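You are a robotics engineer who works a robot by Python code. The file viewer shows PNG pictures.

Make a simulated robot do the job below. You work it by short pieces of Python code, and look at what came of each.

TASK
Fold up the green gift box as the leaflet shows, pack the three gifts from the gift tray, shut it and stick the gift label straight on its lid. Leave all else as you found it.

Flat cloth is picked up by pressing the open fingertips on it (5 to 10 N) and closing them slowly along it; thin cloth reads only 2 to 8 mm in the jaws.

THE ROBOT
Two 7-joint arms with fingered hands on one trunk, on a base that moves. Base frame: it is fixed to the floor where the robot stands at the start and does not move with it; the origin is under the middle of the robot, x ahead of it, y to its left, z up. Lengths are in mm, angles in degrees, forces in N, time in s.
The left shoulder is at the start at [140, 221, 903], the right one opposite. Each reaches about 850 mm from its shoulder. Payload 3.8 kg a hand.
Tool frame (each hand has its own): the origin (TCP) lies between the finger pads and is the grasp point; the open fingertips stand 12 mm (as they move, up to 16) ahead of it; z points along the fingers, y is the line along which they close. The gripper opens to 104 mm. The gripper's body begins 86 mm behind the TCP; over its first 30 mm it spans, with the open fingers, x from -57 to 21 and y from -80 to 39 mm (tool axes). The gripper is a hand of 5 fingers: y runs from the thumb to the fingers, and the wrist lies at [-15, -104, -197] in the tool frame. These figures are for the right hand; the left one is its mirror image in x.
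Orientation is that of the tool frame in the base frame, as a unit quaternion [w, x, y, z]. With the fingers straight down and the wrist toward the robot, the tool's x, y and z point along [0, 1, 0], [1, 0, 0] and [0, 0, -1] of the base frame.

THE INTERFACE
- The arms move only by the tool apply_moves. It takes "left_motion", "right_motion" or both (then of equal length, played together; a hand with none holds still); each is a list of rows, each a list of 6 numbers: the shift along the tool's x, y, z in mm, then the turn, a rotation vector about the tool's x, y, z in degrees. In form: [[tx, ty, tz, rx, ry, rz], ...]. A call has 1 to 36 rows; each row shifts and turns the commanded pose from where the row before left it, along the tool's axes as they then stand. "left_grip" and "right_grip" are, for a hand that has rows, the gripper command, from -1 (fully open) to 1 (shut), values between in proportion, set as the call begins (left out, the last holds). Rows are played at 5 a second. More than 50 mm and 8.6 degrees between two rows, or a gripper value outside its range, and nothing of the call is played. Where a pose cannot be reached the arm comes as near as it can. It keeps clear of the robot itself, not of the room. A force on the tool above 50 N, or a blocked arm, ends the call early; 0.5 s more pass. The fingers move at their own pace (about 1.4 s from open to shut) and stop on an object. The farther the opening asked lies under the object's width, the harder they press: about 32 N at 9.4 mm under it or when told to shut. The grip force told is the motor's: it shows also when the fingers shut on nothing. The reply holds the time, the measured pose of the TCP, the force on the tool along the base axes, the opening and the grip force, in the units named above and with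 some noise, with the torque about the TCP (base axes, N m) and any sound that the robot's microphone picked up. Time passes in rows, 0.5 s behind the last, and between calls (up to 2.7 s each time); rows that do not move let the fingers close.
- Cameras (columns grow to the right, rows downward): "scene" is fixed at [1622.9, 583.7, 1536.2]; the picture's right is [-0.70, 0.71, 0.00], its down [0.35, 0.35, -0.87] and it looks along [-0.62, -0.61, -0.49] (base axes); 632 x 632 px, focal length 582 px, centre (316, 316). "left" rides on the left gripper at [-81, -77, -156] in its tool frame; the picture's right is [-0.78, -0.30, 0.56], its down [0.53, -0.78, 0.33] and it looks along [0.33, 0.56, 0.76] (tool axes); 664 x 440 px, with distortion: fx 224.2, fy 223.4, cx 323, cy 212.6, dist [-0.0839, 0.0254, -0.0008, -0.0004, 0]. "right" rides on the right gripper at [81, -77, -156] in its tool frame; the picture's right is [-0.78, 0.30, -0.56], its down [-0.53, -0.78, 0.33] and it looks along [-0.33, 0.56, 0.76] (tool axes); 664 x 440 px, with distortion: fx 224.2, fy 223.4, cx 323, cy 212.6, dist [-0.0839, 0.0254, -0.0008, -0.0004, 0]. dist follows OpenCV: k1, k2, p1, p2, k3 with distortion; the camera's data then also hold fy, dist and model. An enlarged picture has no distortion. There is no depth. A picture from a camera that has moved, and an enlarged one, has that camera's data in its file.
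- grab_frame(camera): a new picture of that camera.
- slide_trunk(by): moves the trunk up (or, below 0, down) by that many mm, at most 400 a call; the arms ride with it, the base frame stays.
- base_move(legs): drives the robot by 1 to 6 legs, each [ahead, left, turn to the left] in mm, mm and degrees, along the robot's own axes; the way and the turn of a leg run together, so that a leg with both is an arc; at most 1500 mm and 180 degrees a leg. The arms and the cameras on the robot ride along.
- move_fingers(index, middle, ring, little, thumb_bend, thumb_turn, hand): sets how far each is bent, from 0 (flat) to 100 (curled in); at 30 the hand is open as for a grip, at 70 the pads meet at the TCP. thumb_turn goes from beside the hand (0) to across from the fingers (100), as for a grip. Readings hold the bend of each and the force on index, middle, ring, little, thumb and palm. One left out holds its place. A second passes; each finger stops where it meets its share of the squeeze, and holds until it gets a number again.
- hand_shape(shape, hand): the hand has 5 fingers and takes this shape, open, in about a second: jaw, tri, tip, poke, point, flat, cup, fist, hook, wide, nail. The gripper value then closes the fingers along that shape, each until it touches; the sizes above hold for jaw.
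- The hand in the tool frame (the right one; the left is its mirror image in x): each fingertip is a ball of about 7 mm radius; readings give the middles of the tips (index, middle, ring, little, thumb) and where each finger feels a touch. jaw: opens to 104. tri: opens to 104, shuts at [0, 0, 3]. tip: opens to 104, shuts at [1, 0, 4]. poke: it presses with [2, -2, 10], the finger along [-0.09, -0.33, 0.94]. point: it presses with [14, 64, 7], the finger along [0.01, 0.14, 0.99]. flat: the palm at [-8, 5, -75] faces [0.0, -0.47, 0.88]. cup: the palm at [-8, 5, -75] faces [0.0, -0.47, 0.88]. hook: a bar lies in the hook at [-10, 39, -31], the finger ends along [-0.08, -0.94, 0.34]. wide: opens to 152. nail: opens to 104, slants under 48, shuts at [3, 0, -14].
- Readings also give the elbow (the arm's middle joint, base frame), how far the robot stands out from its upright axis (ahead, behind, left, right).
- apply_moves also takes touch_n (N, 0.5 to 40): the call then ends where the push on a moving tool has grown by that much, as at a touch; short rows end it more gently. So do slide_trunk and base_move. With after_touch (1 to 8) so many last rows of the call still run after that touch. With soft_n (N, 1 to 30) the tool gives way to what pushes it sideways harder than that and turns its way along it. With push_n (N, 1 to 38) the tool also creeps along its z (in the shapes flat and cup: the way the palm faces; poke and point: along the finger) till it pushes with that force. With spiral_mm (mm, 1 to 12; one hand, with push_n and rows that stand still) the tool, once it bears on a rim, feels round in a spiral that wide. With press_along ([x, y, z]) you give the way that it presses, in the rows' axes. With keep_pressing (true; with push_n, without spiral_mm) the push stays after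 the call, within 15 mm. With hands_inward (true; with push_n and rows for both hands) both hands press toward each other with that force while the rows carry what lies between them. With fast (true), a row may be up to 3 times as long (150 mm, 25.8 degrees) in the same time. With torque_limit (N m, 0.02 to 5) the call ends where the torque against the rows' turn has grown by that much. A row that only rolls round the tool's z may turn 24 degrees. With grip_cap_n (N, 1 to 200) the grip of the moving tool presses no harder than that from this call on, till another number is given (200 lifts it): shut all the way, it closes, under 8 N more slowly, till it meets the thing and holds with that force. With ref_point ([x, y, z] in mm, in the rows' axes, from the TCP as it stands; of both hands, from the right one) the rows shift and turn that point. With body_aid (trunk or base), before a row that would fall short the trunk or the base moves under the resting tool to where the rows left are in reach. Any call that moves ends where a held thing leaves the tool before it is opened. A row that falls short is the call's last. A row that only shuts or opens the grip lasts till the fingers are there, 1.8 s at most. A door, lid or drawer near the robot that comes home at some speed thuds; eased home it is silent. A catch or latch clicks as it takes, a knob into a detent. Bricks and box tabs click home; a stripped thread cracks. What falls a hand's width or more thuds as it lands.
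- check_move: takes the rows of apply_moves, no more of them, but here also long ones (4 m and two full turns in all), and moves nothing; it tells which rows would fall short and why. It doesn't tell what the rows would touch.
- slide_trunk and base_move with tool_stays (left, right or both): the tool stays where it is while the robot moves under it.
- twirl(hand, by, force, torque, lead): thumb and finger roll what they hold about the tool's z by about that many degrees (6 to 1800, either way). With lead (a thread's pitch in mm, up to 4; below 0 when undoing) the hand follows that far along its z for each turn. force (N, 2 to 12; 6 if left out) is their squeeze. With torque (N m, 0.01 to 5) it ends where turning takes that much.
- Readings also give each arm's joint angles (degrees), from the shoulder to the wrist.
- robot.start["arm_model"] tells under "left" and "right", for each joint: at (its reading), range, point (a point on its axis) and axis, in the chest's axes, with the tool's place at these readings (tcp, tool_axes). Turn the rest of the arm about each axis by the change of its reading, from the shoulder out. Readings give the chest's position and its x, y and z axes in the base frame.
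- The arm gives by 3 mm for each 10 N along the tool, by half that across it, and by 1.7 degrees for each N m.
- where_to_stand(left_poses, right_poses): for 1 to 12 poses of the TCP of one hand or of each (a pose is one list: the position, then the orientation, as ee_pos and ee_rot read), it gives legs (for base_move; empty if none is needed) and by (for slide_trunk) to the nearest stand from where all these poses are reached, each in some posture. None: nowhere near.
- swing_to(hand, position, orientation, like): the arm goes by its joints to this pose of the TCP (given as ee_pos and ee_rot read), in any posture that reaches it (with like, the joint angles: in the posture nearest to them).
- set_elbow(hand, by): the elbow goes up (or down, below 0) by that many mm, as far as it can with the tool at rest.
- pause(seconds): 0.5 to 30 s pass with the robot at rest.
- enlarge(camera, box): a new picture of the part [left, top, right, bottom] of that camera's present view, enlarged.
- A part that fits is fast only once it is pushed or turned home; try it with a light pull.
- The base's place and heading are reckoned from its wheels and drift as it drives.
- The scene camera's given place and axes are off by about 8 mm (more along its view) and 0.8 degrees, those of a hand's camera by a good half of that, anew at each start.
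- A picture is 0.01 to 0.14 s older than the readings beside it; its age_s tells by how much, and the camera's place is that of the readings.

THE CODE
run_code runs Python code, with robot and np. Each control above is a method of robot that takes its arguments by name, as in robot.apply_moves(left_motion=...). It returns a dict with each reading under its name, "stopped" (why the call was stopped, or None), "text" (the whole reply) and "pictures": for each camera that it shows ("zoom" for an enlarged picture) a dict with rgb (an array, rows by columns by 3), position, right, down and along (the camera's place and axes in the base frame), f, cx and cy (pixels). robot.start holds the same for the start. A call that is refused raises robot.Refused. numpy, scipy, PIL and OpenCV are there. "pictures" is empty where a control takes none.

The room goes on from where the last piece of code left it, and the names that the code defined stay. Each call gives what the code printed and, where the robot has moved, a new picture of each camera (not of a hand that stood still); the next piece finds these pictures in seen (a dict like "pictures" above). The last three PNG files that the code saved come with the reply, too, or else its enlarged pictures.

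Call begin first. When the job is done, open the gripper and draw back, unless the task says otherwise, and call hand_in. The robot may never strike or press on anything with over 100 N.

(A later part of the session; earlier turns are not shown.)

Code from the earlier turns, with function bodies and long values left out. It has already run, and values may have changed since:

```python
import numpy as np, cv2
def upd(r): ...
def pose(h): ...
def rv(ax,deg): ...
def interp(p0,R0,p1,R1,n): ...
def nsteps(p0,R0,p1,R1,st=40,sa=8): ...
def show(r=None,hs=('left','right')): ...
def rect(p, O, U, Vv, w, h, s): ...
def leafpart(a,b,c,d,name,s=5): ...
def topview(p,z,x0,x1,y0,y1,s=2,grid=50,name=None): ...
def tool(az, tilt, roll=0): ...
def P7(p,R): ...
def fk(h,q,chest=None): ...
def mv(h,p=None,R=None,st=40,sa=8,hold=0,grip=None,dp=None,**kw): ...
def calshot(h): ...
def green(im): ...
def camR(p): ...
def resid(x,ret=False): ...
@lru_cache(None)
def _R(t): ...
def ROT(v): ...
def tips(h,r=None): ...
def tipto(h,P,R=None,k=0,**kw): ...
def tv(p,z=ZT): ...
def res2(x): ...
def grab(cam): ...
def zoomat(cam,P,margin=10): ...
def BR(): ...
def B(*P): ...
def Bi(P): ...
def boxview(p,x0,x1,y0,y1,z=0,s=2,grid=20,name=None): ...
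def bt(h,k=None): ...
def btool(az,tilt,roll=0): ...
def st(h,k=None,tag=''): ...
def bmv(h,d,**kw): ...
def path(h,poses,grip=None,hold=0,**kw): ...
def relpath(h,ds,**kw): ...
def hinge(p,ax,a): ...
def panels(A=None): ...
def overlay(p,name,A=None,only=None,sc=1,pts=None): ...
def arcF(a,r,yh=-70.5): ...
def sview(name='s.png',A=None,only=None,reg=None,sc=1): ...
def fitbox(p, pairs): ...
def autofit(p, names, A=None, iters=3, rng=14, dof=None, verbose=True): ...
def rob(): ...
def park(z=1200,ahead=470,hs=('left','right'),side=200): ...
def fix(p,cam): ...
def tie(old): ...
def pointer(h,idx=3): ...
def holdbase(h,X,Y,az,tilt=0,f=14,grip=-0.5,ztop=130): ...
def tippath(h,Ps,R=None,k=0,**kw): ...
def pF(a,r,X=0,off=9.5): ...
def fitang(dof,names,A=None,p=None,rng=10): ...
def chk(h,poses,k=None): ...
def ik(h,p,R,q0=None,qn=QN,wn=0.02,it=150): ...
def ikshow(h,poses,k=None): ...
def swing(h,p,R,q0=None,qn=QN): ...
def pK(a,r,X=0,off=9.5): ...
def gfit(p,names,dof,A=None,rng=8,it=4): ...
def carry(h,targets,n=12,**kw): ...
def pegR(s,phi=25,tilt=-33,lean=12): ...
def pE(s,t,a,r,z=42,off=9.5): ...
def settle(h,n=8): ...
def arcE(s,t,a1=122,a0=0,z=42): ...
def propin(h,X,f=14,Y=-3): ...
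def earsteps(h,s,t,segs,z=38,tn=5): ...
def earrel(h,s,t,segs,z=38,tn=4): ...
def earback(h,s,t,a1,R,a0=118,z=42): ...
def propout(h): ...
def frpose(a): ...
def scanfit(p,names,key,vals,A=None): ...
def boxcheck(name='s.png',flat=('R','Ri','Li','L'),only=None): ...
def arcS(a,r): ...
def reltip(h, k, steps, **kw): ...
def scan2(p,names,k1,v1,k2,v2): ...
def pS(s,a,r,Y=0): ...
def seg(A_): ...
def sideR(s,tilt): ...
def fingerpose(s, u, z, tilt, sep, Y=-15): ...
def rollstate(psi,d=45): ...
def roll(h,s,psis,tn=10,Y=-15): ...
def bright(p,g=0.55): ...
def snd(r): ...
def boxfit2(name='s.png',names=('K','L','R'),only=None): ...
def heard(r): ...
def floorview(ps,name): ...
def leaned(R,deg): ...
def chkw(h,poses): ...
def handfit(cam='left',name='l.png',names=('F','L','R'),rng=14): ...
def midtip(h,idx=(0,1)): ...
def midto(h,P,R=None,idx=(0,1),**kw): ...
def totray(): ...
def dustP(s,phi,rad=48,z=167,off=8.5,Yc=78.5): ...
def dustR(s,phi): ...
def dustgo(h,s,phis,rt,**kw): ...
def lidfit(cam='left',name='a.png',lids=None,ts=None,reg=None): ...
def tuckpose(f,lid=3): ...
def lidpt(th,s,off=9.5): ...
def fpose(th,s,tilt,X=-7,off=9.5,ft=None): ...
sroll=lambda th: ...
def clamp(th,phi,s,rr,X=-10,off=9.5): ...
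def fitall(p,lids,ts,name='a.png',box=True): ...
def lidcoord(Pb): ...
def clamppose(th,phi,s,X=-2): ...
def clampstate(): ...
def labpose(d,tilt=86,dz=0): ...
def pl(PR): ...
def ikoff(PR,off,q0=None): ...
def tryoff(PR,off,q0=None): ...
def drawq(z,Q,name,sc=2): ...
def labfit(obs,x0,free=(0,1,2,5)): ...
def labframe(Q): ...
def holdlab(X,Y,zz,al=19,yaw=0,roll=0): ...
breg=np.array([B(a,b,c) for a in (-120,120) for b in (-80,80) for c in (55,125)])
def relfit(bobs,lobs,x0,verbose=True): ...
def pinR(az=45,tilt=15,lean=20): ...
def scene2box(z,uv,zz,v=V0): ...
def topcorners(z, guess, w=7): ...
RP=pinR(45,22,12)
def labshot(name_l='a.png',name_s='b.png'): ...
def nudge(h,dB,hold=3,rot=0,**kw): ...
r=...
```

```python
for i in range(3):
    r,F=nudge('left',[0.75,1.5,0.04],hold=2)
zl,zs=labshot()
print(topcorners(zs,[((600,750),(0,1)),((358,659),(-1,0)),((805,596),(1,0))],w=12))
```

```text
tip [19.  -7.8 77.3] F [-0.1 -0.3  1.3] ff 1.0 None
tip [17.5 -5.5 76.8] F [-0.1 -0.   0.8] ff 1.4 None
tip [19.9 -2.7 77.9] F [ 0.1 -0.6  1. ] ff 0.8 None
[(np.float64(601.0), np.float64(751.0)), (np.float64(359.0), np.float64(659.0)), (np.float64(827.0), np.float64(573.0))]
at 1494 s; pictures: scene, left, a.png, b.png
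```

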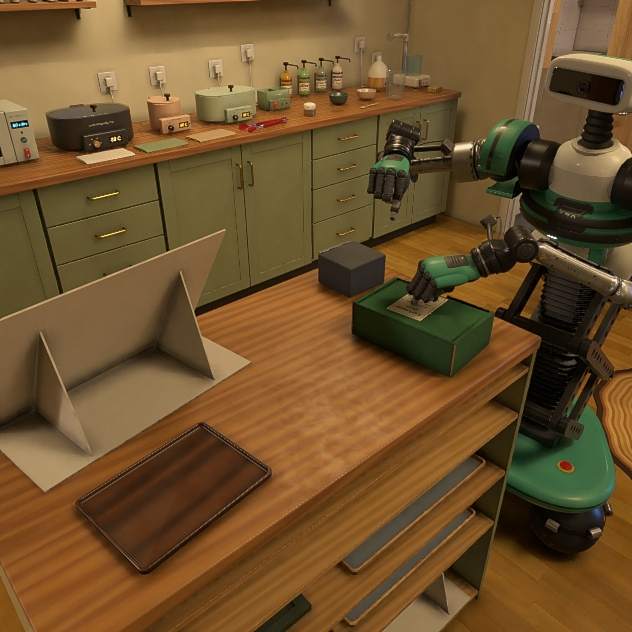

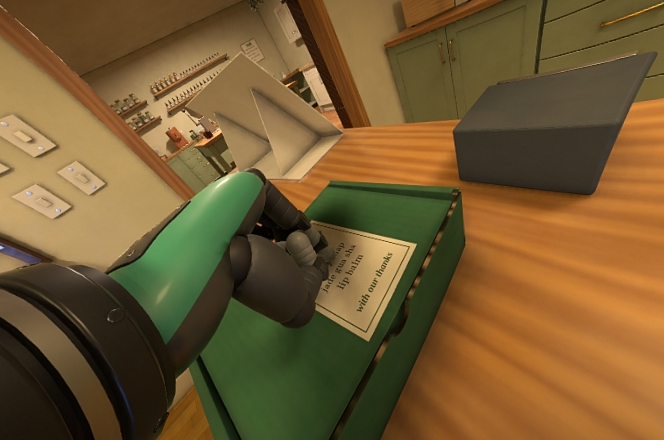

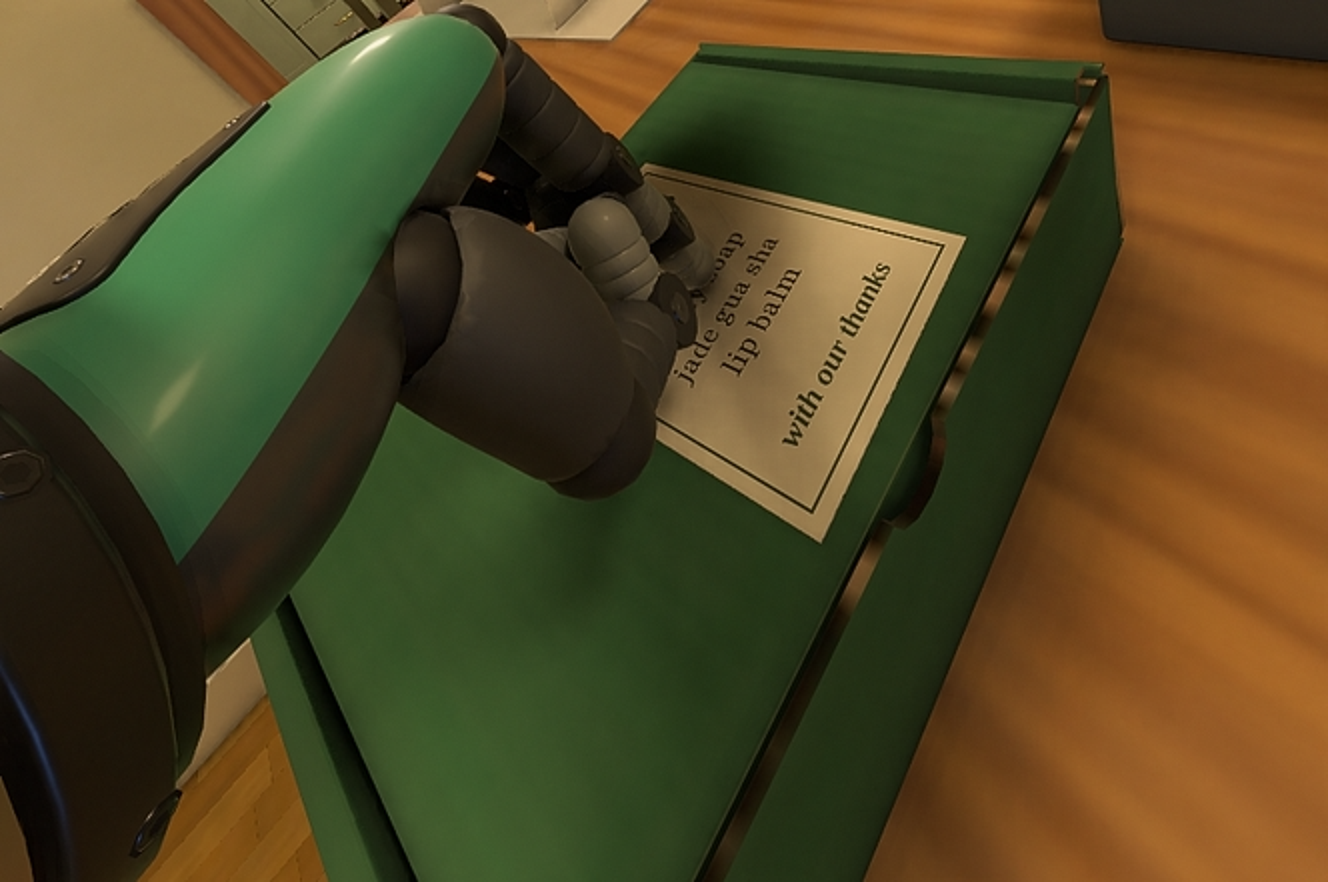

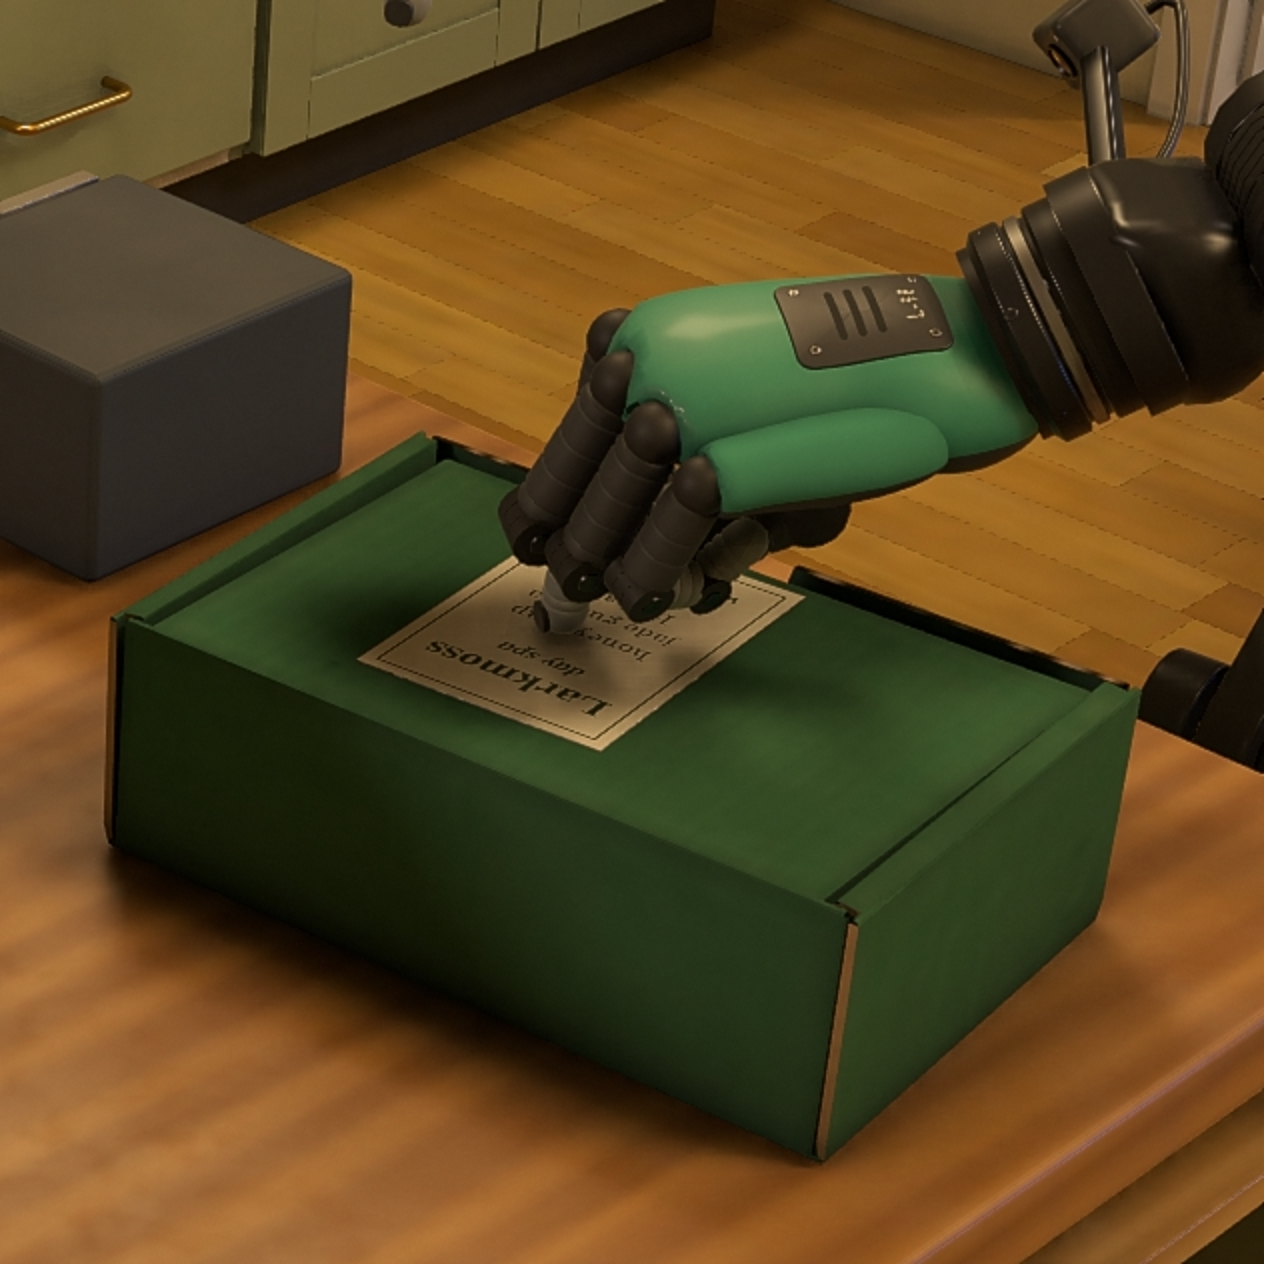

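```python
r,F=nudge('left',[0,0,4],hold=2)
import os, glob
print(os.getcwd()); print(sorted([(os.path.getmtime(f),f) for f in glob.glob('*.png')]))
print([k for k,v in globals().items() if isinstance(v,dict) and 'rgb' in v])
```

```text
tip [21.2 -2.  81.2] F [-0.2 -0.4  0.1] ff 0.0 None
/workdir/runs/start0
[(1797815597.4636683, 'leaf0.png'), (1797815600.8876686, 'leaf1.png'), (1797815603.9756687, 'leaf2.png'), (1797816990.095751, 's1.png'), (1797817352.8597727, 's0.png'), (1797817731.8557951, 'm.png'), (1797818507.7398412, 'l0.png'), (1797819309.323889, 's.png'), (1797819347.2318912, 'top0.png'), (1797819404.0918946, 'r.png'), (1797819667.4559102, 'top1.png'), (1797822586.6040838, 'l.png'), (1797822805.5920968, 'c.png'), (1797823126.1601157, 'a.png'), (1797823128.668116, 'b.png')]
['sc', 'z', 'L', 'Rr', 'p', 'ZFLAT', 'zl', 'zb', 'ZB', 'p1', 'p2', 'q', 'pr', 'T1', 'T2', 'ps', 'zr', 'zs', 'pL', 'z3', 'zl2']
at 1495 s; pictures: scene, left
```

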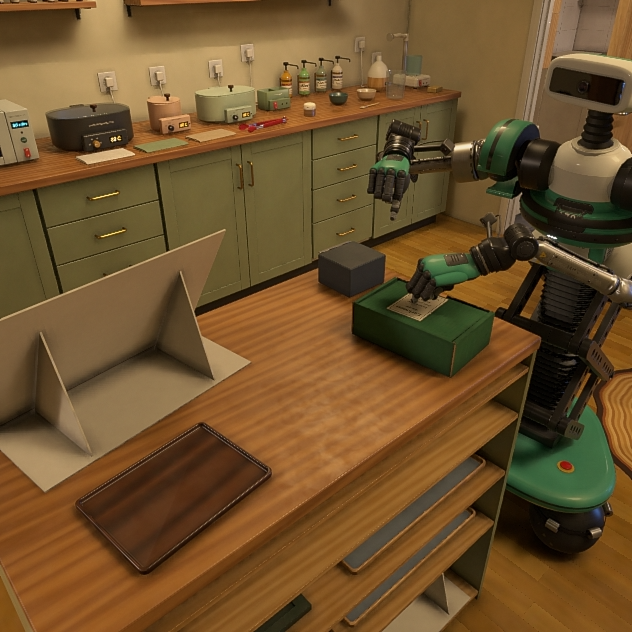

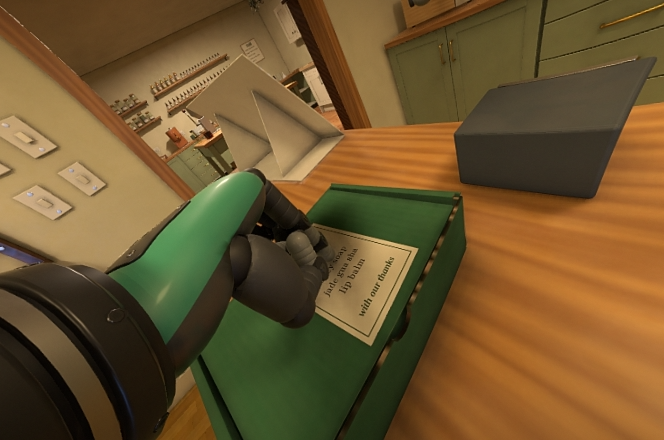

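View /workdir/runs/start0/leaf2.png

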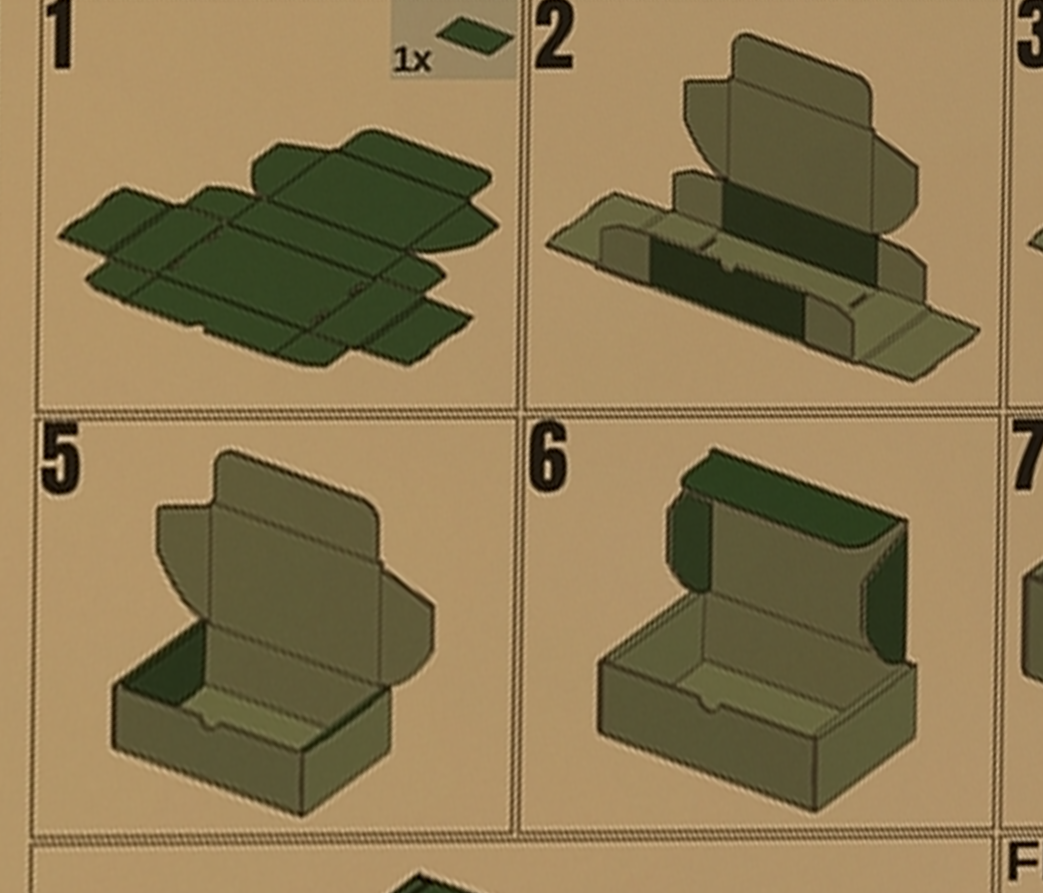

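View /workdir/runs/start0/leaf1.png

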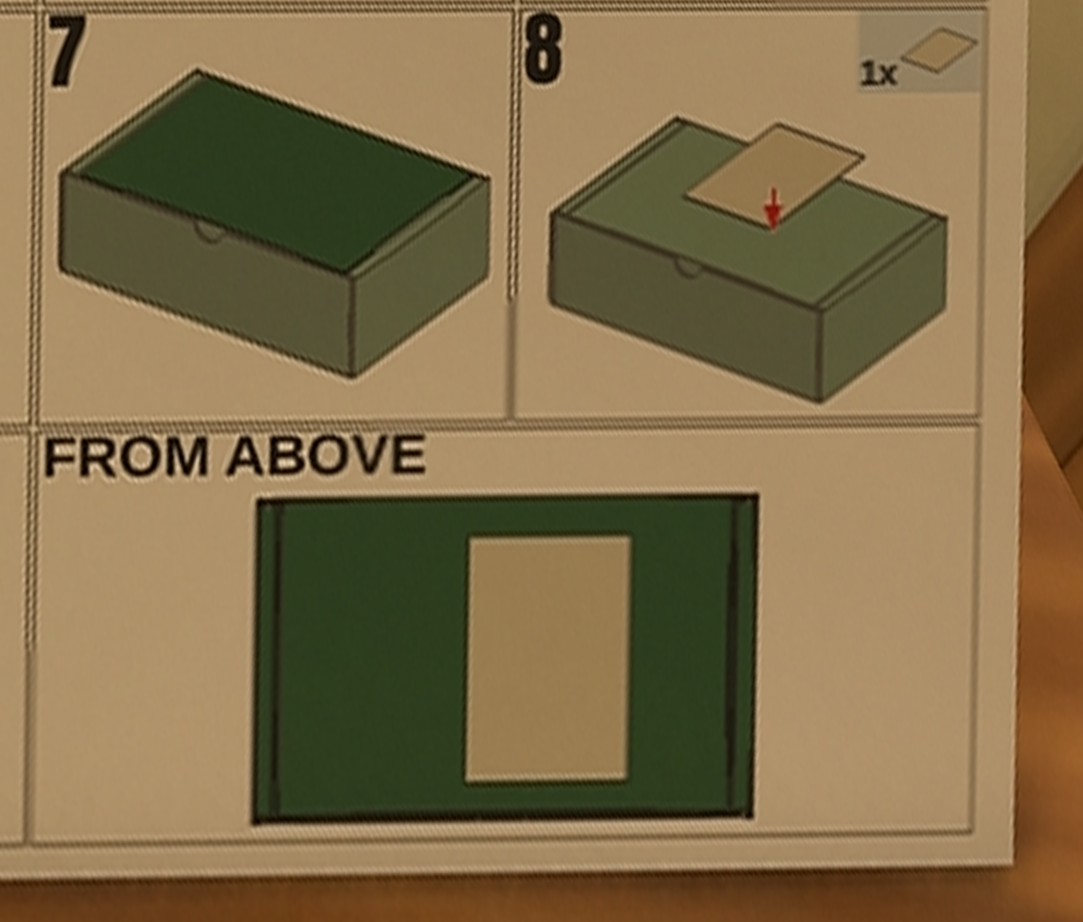

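View /workdir/runs/start0/leaf0.png

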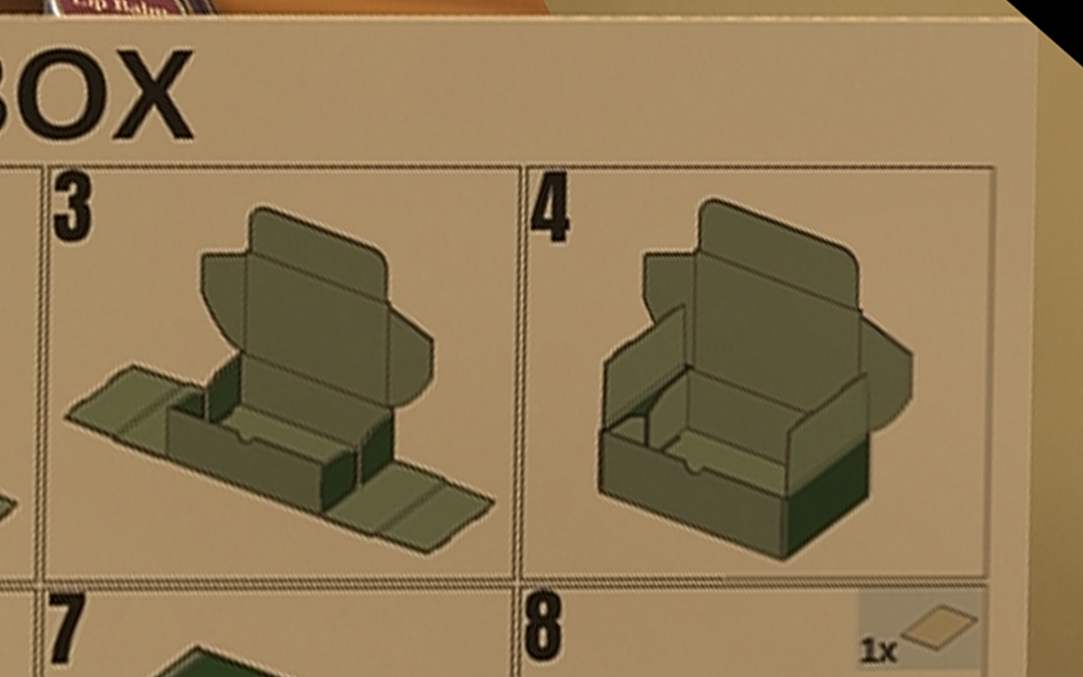

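```python
r=tipto('left',B(-30,6,81.5),RP,st=15,hold=3); print(Bi(tips('left')[0]).round(1))
for i in range(16):
    r,F=nudge('left',[0,0,-0.4],hold=2)
    if r['left_finger forces'][0]>0.35: break
zl,zs=labshot()
```

```text
[-30.4   4.9  81.9]
tip [-30.4   5.   82. ] F [0.2 0.3 0.1] ff 0.1 None
tip [-30.4   4.9  82. ] F [-0.6  0.   0.3] ff 0.0 None
tip [-31.1   4.9  78.9] F [-0.1  0.1 -0.2] ff 0.0 None
tip [-31.    5.2  78.6] F [-0.3  0.1  0.4] ff 0.0 None
tip [-29.9   6.2  79.5] F [0.4 0.2 0. ] ff 0.0 None
tip [-29.8   6.2  79.5] F [ 0.2  0.5 -0.2] ff 0.1 None
tip [-29.9   6.2  79.5] F [ 0.1 -0.1 -0.2] ff 0.1 None
tip [-29.8   6.5  79. ] F [ 0.1  0.1 -0. ] ff 0.1 None
tip [-30.2   6.1  78.4] F [ 0.3 -0.1 -0.1] ff 0.2 None
tip [-30.2   6.1  78.4] F [ 0.  -0.1 -0.1] ff 0.1 None
tip [-30.4   5.1  78.7] F [-0.6 -0.3  1.2] ff 0.9 None
at 1504 s; pictures: scene, left, a.png, b.png
```

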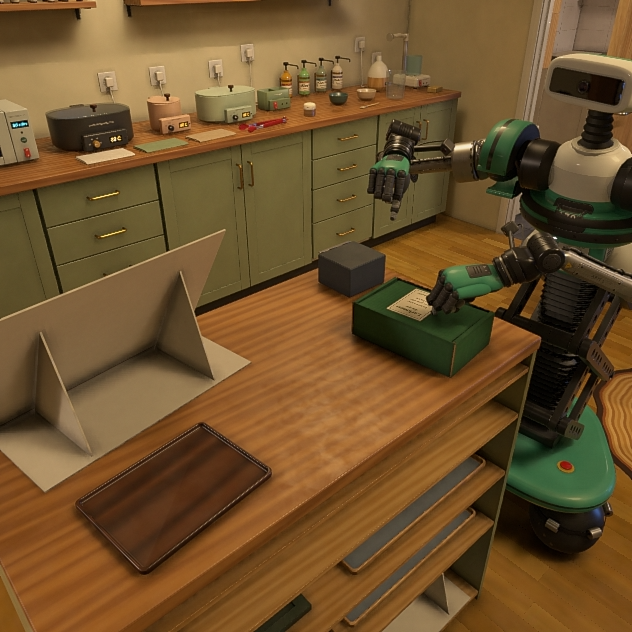

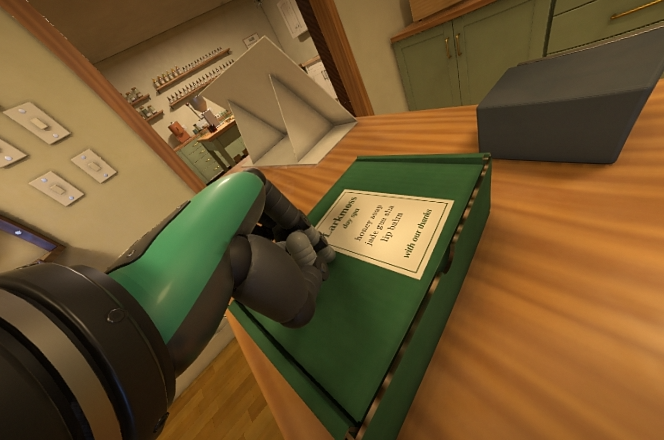

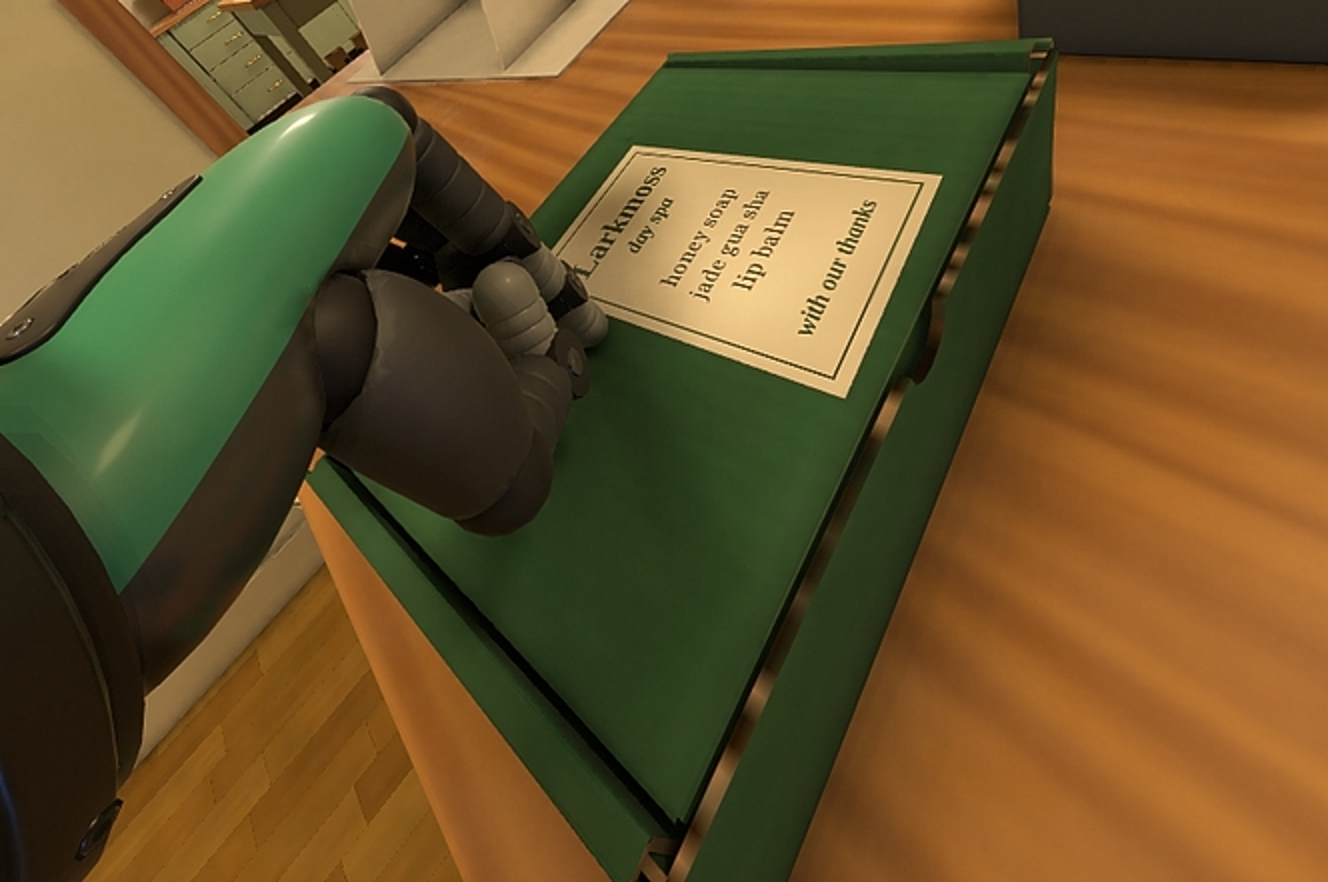

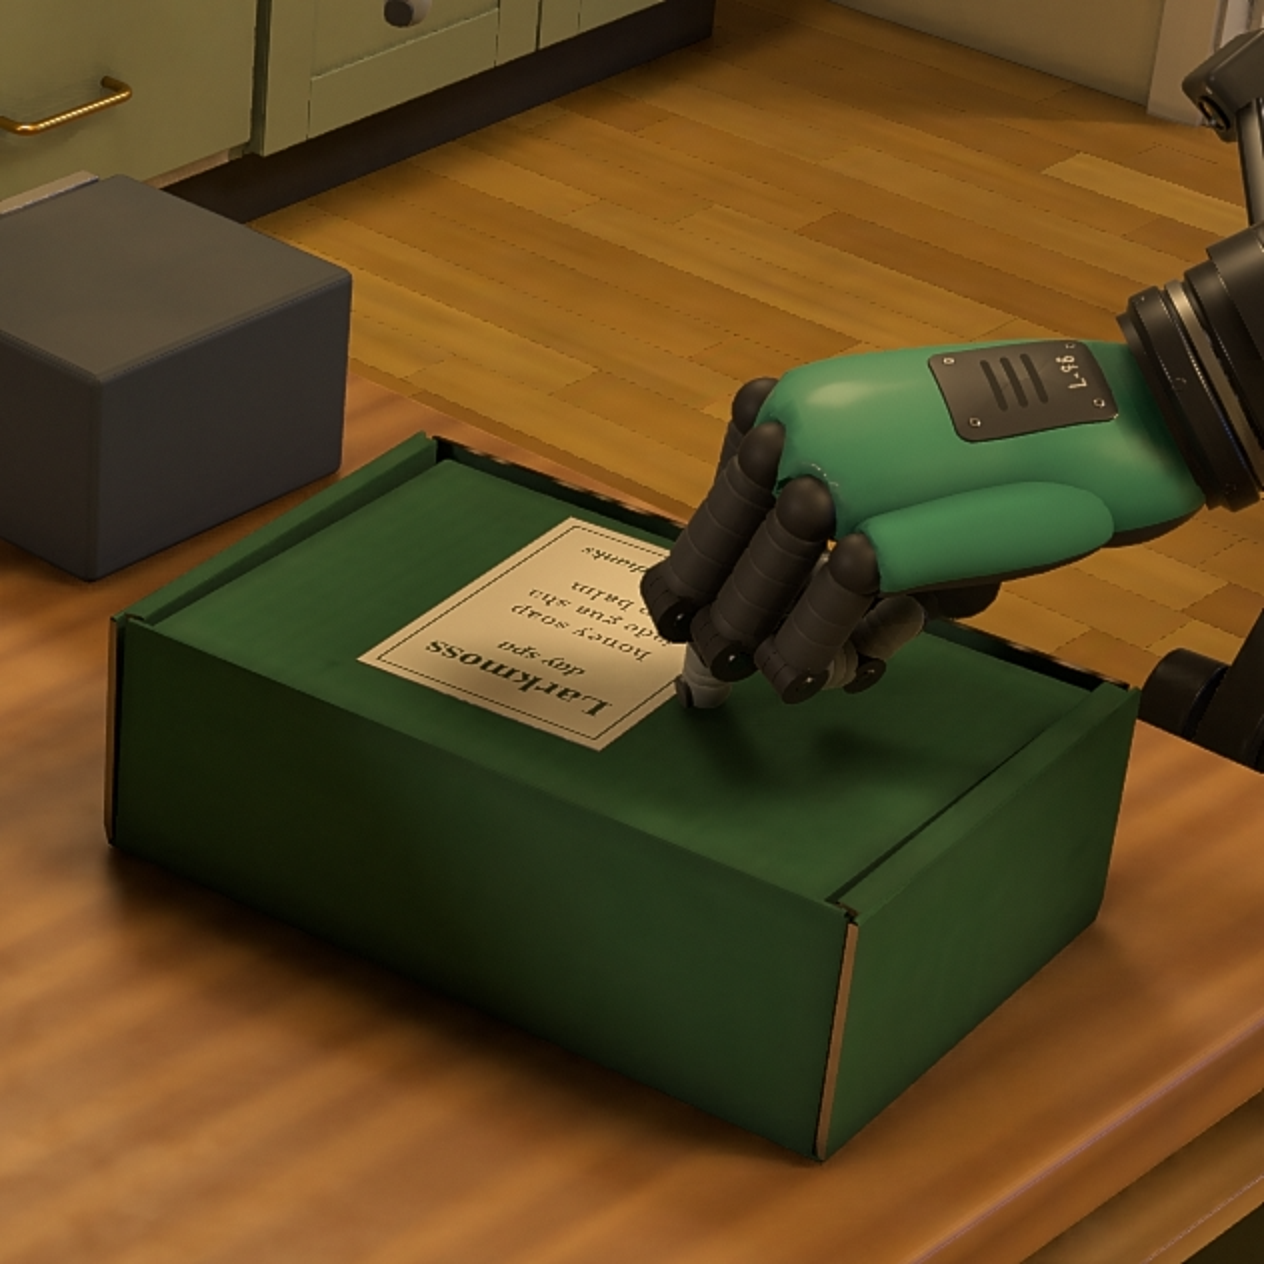

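```python
def corners():
    zs=zoomat('scene',breg)
    return zs,np.array(topcorners(zs,[(CG[0],(0,1)),(CG[1],(-1,0))],w=14))
CG=[(600,750),(358,659)]
for i in range(8):
    r,F=nudge('left',[1.5,0.3,0.0],hold=2)
    zs,c=corners(); print('   ',c.ravel())
    if c[1][0]<353: break
zl,zs=labshot()
```

```text
tip [-30.3   3.9  77. ] F [-0.3  0.4  1.8] ff 1.7 None
    [595. 749. 359. 659.]
tip [-28.1   4.   77.1] F [-0.7  0.3  1.3] ff 2.3 None
    [595. 749. 359. 659.]
tip [-27.4   8.5  78.5] F [-0.4 -0.4  1.1] ff 0.9 None
    [595. 749. 359. 659.]
tip [-24.8   8.8  78.8] F [-0.5  0.1  1.5] ff 0.5 None
    [595. 749. 359. 659.]
tip [-24.9   5.6  78.7] F [-0.7  0.3  1.4] ff 1.3 None
    [599. 751. 359. 659.]
tip [-18.2   9.3  77.4] F [-0.8 -0.8  1.8] ff 2.4 None
    [599. 751. 359. 659.]
tip [-18.1  10.2  77.8] F [-0.6 -0.1  3.2] ff 3.1 None
    [599. 751. 359. 659.]
tip [-20.    8.9  77.5] F [-1.2  0.8  3. ] ff 3.1 None
    [595. 749. 359. 659.]
at 1512 s; pictures: scene, left, a.png, b.png
```

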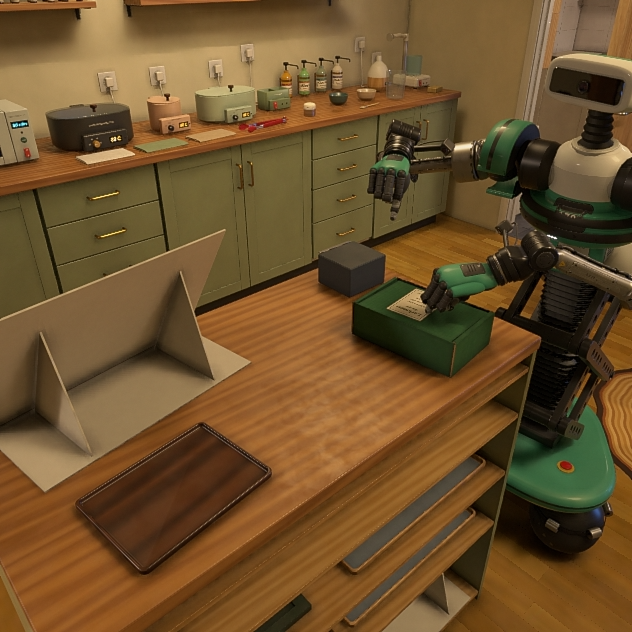

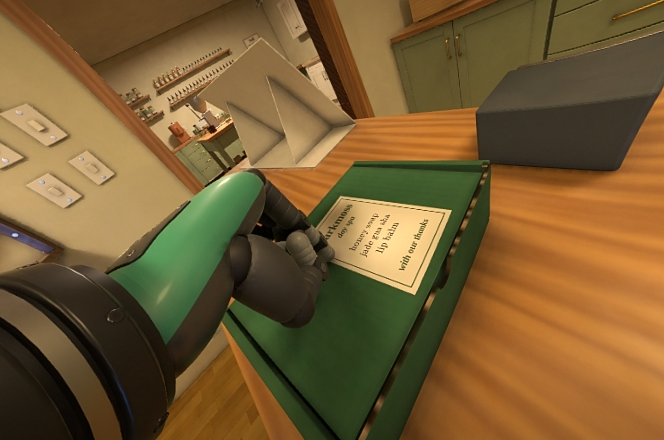

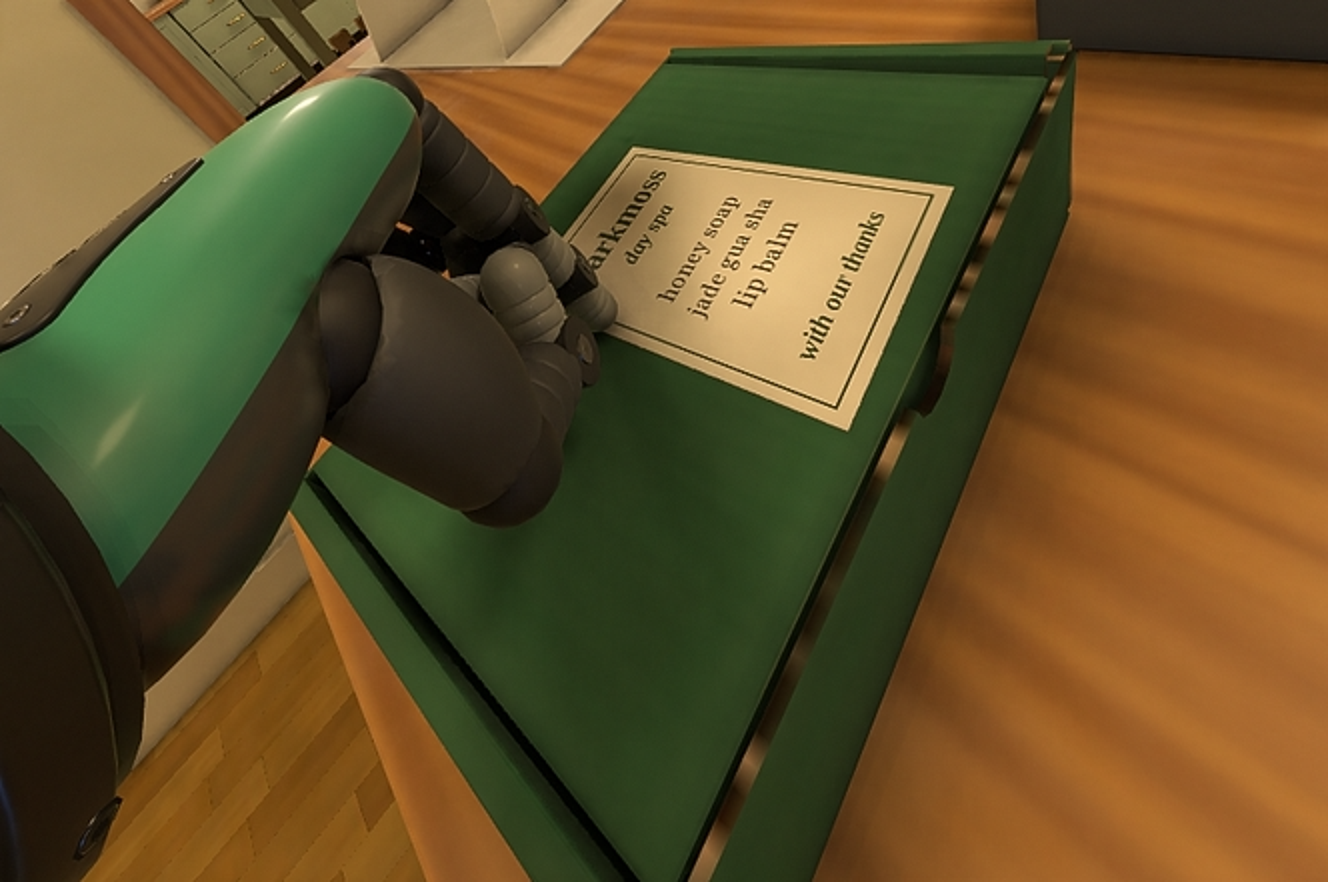

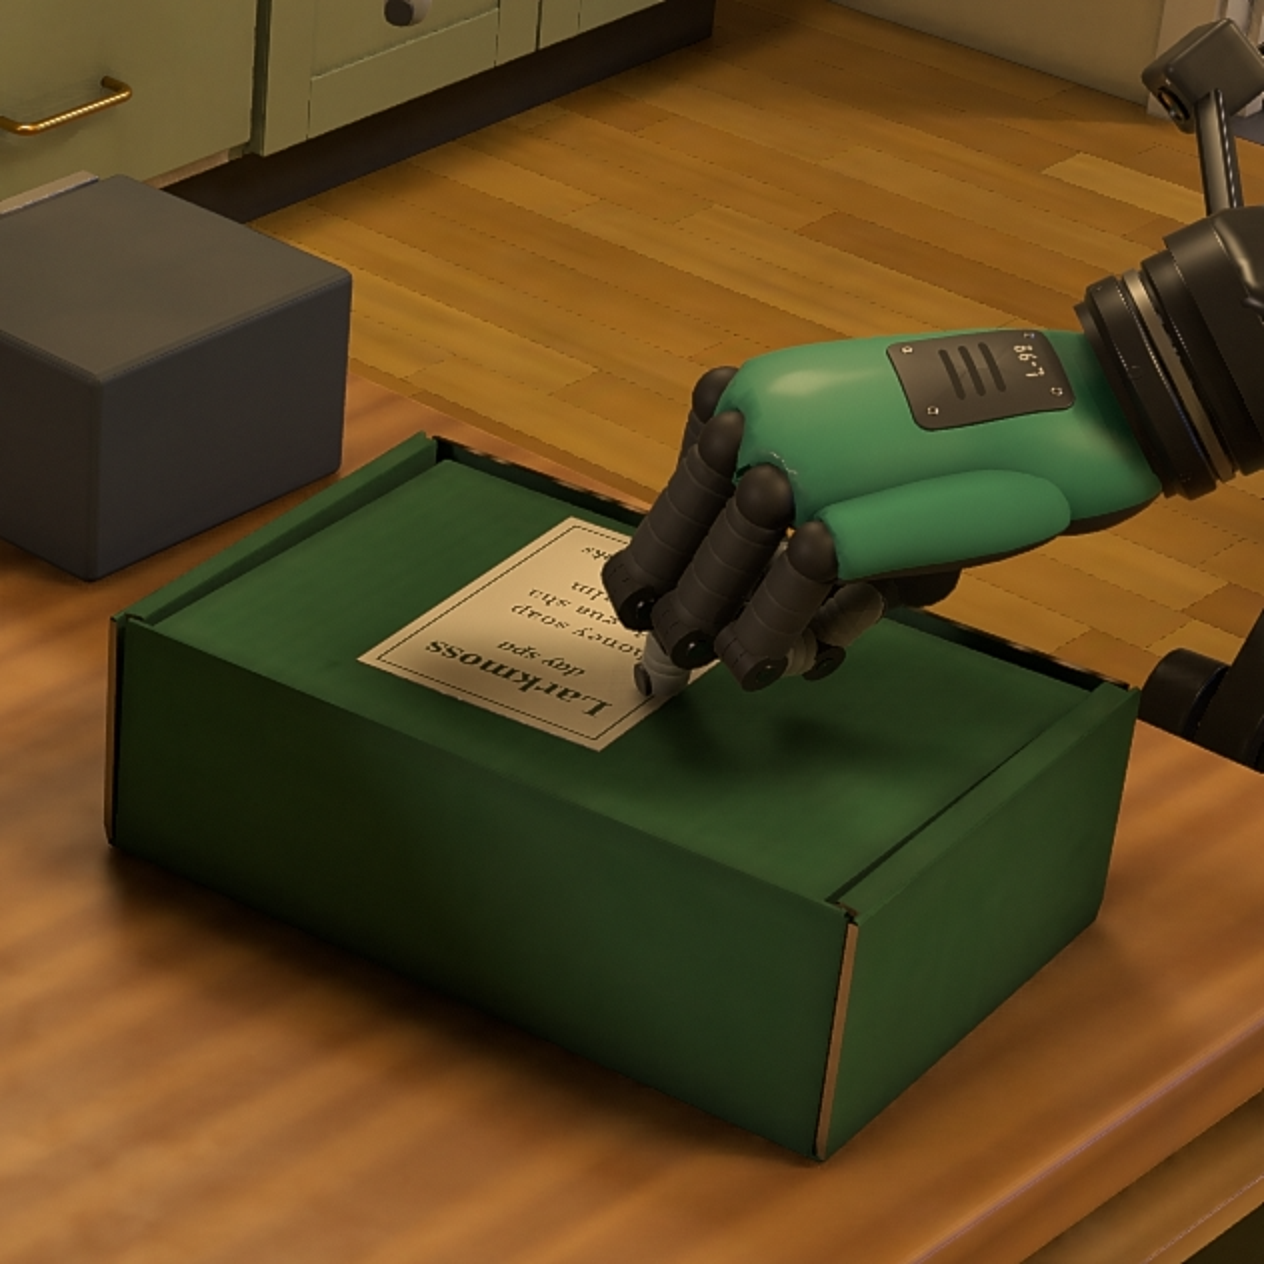

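```python
def press(X,Y,f=7,n=9,zh=82):
    tipto('left',B(X,Y,zh),RP,st=15,hold=1)
    p,R=pose('left'); d=R.T@np.array([0,0,-1.])
    r=upd(robot.apply_moves(left_motion=[list(d*1.0)+[0,0,0]]*9,touch_n=1.5))
    t0=Bi(tips('left')[0])
    r=upd(robot.apply_moves(left_motion=[[0]*6]*n,push_n=f,press_along=list(d)))
    F=BR().T@np.array(r.get('left_mean force',r['left_ft_force']))
    print((X,Y),'touch',t0.round(1),'pressed',Bi(tips('left')[0]).round(1),'F',F.round(1),np.round(r['left_ft_force'],1),r['left_finger forces'],r['stopped'],heard(r))
    return r
r,F=nudge('left',[0,0,6],hold=1)
r=press(18,-8,f=7)
zl,zs=labshot()
```

```text
tip [-18.2   8.4  83.3] F [-0.9 -0.6 -0.7] ff 0.0 None
(18, -8) touch [17.8 -6.9 77.4] pressed [16.7 -9.1 76.6] F [0.  0.4 5.4] [ 0.3 -0.8  5. ] [6.4, 0.0, 0.0, 0.0, 0.0, 0.0] None []
at 1518 s; pictures: scene, left, a.png, b.png
```

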